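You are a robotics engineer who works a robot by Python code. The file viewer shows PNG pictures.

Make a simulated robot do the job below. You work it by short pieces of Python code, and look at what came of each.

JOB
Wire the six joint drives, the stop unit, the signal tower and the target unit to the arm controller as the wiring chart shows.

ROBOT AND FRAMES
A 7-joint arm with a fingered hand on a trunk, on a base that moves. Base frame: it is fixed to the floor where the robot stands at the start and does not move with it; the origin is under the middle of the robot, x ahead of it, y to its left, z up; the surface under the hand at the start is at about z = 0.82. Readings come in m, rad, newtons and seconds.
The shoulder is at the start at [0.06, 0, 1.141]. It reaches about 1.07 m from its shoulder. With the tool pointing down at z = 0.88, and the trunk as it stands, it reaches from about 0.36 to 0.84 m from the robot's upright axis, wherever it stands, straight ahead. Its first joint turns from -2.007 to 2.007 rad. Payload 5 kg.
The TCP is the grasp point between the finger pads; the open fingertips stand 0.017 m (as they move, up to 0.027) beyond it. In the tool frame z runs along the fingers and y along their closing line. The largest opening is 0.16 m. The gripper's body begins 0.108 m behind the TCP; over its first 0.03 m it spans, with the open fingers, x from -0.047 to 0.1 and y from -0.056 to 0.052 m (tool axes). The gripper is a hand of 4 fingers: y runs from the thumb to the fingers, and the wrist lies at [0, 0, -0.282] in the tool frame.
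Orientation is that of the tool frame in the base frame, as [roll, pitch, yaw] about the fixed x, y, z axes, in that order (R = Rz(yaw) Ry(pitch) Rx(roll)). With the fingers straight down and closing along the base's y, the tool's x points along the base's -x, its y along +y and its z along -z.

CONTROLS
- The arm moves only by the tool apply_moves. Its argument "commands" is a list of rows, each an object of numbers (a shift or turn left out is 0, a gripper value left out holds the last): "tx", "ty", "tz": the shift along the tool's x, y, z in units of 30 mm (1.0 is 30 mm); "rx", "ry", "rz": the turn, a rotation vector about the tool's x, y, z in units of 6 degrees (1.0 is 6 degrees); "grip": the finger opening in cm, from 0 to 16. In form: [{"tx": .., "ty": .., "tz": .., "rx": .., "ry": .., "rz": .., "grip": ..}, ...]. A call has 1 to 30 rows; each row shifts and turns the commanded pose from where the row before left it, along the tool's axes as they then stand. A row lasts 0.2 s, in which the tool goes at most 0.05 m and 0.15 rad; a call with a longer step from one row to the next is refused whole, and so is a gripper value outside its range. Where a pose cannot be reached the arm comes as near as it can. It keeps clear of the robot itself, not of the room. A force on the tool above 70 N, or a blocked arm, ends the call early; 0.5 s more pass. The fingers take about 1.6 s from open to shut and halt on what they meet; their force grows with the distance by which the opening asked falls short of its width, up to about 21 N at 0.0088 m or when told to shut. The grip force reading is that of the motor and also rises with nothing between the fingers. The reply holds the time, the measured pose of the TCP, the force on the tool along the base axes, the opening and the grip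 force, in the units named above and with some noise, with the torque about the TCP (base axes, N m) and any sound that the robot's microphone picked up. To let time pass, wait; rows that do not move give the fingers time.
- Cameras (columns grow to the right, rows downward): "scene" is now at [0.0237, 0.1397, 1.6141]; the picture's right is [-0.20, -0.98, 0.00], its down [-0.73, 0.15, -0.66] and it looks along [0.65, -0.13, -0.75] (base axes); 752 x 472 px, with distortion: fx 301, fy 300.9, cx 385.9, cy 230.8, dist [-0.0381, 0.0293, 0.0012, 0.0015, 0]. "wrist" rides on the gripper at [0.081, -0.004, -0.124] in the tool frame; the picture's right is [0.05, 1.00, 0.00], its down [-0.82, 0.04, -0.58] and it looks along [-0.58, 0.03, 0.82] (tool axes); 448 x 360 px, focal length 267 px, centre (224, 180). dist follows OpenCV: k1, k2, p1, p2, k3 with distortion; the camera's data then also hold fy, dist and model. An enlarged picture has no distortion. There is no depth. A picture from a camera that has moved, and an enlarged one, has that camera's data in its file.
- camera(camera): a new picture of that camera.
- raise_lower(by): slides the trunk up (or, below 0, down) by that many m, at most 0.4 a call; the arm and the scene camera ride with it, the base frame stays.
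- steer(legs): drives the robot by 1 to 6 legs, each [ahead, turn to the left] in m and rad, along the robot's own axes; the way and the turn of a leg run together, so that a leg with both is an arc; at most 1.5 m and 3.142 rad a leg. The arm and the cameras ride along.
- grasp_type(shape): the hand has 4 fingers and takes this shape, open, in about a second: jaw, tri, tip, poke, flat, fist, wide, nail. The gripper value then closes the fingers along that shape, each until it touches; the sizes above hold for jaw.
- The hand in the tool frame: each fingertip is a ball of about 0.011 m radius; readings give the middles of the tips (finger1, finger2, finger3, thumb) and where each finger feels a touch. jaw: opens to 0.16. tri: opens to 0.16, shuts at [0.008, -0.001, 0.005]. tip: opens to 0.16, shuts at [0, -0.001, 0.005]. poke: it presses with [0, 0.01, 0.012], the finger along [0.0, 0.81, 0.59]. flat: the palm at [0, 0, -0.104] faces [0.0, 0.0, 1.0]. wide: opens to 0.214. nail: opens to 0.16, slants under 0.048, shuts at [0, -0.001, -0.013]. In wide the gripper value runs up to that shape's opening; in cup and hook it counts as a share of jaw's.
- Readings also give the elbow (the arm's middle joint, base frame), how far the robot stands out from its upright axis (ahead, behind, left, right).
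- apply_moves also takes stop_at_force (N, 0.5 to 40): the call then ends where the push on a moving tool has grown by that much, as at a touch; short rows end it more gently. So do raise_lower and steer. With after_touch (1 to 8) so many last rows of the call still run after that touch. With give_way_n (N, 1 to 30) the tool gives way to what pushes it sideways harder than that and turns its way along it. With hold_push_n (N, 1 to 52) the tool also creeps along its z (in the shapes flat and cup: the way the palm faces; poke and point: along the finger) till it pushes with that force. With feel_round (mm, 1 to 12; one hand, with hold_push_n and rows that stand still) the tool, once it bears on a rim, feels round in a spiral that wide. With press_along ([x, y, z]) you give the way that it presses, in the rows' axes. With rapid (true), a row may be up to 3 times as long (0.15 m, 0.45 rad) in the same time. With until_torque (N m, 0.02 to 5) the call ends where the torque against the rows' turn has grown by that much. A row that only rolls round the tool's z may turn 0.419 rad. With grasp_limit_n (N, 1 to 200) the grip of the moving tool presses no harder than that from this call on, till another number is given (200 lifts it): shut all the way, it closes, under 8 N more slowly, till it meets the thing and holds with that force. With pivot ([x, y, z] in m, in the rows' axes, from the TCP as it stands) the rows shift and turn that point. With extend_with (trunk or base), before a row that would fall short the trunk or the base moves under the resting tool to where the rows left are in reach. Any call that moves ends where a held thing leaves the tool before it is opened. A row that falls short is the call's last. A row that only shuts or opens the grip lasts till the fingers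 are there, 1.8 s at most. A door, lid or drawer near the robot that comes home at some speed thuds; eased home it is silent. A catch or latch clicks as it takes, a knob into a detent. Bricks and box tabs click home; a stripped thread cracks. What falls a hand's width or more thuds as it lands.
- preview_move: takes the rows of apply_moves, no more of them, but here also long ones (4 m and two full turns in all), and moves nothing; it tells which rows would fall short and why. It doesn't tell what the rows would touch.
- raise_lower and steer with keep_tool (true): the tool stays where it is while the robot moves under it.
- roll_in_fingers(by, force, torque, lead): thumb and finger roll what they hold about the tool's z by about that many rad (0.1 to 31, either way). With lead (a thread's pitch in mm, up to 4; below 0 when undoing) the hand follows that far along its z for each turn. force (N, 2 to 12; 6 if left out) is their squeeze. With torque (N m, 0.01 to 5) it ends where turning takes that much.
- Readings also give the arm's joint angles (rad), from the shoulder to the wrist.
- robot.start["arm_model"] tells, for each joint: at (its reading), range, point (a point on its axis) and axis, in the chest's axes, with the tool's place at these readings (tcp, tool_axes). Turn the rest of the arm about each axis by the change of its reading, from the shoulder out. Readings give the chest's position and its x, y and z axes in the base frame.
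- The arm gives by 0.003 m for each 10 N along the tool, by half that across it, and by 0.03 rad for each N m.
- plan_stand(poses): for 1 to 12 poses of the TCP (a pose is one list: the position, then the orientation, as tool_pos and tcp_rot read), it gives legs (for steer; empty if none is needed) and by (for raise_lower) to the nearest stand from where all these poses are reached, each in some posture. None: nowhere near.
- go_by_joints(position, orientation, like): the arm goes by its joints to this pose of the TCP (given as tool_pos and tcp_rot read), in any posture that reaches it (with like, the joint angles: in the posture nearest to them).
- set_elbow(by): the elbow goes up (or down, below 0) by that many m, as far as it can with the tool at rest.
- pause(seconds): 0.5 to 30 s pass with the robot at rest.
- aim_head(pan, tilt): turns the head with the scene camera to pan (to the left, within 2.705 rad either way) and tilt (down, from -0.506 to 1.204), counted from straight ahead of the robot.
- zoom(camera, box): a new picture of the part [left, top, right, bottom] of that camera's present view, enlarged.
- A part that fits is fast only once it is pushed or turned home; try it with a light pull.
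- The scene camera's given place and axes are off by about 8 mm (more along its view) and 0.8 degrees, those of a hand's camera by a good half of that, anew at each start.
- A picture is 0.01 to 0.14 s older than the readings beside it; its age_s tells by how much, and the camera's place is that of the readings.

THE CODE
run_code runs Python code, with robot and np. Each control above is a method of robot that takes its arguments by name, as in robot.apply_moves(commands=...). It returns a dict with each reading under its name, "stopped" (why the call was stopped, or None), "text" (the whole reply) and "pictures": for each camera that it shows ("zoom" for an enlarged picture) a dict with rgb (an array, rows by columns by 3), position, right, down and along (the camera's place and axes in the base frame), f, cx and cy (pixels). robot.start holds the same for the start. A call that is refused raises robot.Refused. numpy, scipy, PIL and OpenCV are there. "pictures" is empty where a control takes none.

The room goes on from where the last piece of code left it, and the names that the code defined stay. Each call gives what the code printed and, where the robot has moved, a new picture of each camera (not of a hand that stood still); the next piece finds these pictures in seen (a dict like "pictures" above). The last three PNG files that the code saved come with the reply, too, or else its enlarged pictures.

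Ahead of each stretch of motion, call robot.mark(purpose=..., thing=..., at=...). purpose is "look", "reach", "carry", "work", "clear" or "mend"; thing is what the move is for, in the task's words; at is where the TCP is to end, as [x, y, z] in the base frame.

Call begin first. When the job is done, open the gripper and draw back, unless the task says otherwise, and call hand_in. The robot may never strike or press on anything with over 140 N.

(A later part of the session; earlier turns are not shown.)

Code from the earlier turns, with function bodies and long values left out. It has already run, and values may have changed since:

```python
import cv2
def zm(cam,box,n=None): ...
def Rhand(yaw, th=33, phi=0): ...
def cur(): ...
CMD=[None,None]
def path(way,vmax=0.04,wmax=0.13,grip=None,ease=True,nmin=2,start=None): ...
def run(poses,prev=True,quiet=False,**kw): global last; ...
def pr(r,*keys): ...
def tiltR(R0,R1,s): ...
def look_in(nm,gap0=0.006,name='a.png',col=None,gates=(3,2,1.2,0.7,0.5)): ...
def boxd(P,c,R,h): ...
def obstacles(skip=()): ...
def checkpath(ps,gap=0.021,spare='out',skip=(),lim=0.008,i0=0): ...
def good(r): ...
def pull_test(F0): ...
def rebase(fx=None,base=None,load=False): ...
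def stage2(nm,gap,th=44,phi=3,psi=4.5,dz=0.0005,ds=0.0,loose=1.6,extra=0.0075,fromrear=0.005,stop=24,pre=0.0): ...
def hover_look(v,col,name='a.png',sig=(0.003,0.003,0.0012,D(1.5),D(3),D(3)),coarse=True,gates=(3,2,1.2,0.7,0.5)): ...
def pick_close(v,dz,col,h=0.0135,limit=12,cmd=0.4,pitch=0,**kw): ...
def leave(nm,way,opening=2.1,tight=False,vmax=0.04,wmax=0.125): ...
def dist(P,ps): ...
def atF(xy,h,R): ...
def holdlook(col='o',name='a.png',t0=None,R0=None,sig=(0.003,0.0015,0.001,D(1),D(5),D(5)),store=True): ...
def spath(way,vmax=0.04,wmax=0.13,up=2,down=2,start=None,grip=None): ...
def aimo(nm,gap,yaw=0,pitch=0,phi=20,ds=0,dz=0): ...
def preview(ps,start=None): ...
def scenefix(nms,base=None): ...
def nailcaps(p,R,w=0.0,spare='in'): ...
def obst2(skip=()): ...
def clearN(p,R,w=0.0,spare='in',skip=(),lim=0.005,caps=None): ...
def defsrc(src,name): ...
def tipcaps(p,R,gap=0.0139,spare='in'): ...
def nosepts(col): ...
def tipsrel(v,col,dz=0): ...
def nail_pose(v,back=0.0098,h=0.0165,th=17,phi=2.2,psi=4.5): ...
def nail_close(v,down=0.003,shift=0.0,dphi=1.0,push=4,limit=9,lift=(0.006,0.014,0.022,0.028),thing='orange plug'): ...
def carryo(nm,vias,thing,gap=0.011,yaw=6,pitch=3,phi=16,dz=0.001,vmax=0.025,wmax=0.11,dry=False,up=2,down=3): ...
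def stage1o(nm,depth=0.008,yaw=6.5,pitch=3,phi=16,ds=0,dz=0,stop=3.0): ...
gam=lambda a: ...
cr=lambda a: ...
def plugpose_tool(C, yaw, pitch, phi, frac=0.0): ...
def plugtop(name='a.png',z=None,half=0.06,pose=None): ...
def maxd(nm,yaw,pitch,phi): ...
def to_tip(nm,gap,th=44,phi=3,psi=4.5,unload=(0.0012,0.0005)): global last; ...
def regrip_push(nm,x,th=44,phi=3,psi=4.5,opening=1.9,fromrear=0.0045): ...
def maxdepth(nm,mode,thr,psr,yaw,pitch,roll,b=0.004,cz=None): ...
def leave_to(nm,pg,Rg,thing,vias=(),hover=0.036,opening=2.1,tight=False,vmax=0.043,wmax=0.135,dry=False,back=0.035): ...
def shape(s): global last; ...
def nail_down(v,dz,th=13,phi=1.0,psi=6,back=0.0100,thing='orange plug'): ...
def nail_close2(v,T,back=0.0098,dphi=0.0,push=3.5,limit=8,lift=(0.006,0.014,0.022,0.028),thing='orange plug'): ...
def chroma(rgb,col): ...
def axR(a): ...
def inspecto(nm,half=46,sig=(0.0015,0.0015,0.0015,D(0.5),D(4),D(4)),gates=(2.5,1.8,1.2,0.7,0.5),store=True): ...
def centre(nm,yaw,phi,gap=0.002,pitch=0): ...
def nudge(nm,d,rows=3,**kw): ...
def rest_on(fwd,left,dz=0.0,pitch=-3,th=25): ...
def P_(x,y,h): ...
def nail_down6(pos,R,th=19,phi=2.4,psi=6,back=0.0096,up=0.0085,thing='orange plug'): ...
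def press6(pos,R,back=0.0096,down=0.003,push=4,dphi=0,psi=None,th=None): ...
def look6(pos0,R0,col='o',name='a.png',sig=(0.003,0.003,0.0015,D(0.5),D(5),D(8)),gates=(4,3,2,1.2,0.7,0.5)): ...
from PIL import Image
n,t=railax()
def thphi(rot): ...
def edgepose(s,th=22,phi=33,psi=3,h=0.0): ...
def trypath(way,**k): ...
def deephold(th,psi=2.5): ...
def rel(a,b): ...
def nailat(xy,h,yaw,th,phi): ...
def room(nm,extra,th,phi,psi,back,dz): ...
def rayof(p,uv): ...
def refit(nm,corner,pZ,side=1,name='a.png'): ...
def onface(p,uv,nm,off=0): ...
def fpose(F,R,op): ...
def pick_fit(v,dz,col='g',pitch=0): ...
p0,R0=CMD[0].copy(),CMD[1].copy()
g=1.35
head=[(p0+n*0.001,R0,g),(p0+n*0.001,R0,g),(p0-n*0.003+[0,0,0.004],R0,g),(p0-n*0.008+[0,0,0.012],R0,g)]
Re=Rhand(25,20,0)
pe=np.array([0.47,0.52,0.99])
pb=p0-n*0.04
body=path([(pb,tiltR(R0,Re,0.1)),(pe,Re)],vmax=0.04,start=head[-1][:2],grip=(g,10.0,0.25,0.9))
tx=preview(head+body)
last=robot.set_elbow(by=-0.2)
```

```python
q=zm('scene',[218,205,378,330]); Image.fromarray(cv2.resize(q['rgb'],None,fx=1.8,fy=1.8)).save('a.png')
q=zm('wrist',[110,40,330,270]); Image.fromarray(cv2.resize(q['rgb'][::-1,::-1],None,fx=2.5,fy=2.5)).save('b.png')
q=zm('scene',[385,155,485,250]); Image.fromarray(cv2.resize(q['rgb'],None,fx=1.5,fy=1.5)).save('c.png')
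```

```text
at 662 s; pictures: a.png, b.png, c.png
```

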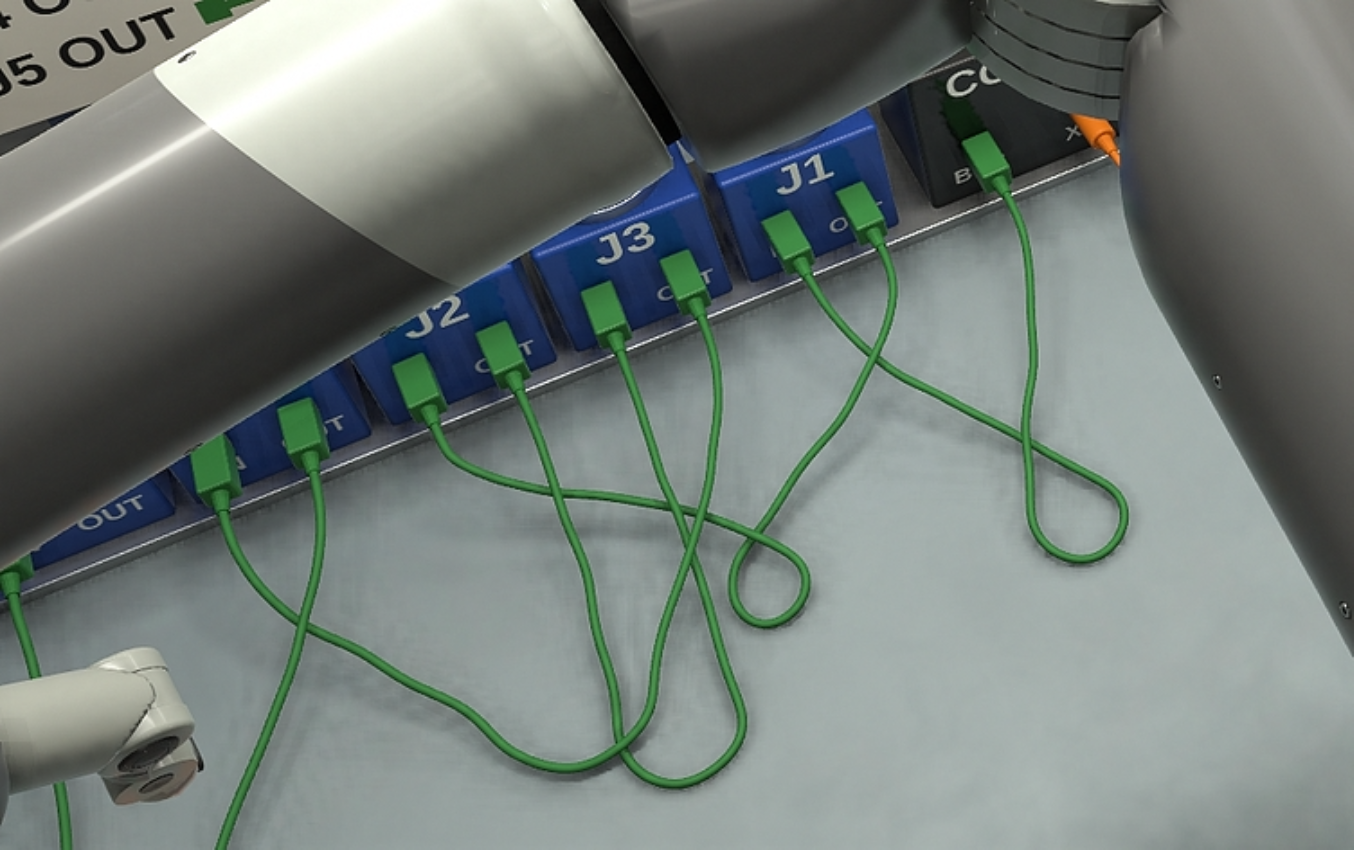

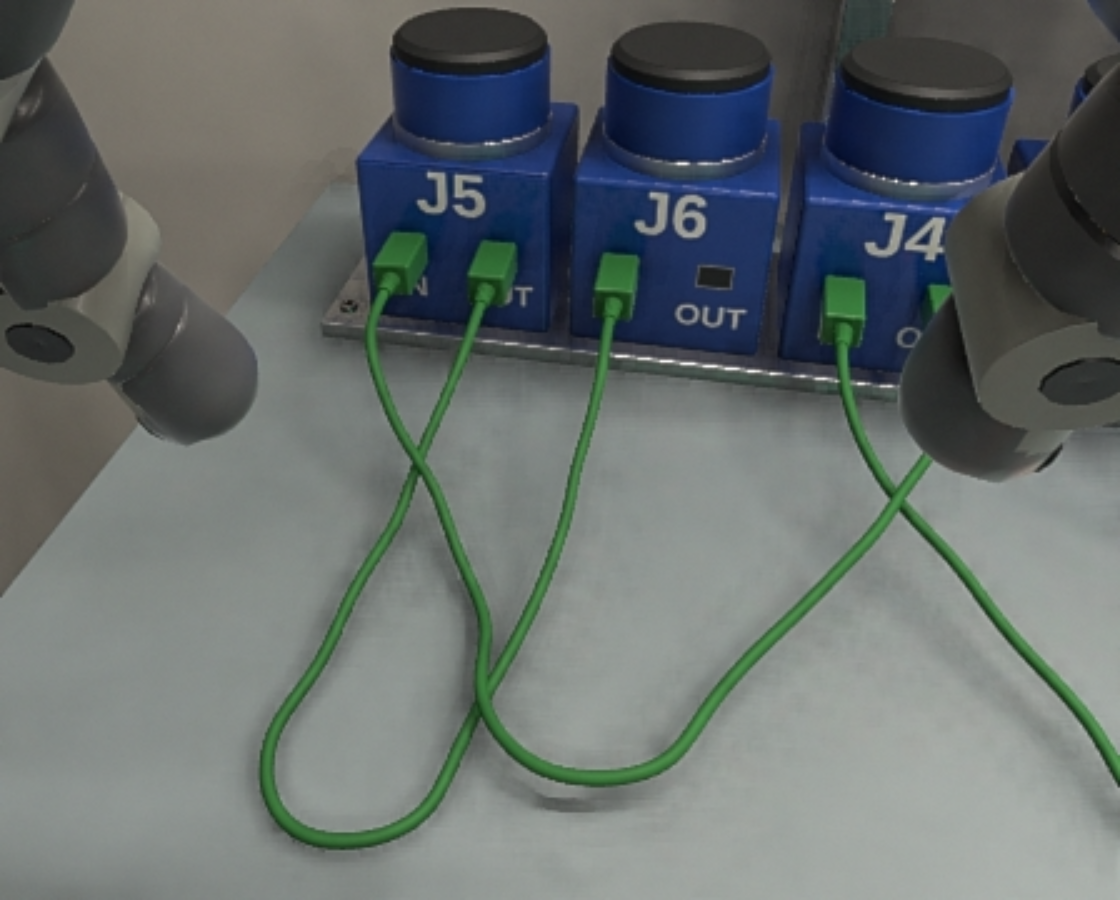

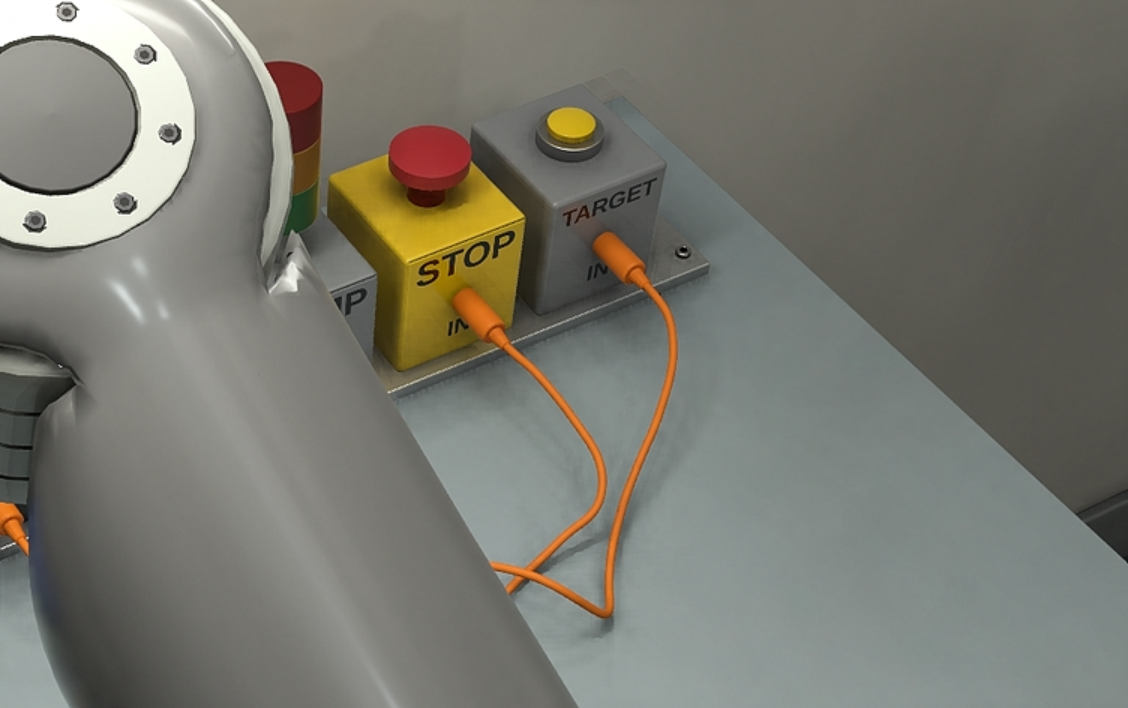

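Request:
hand_in()

```text
Handed in.
```

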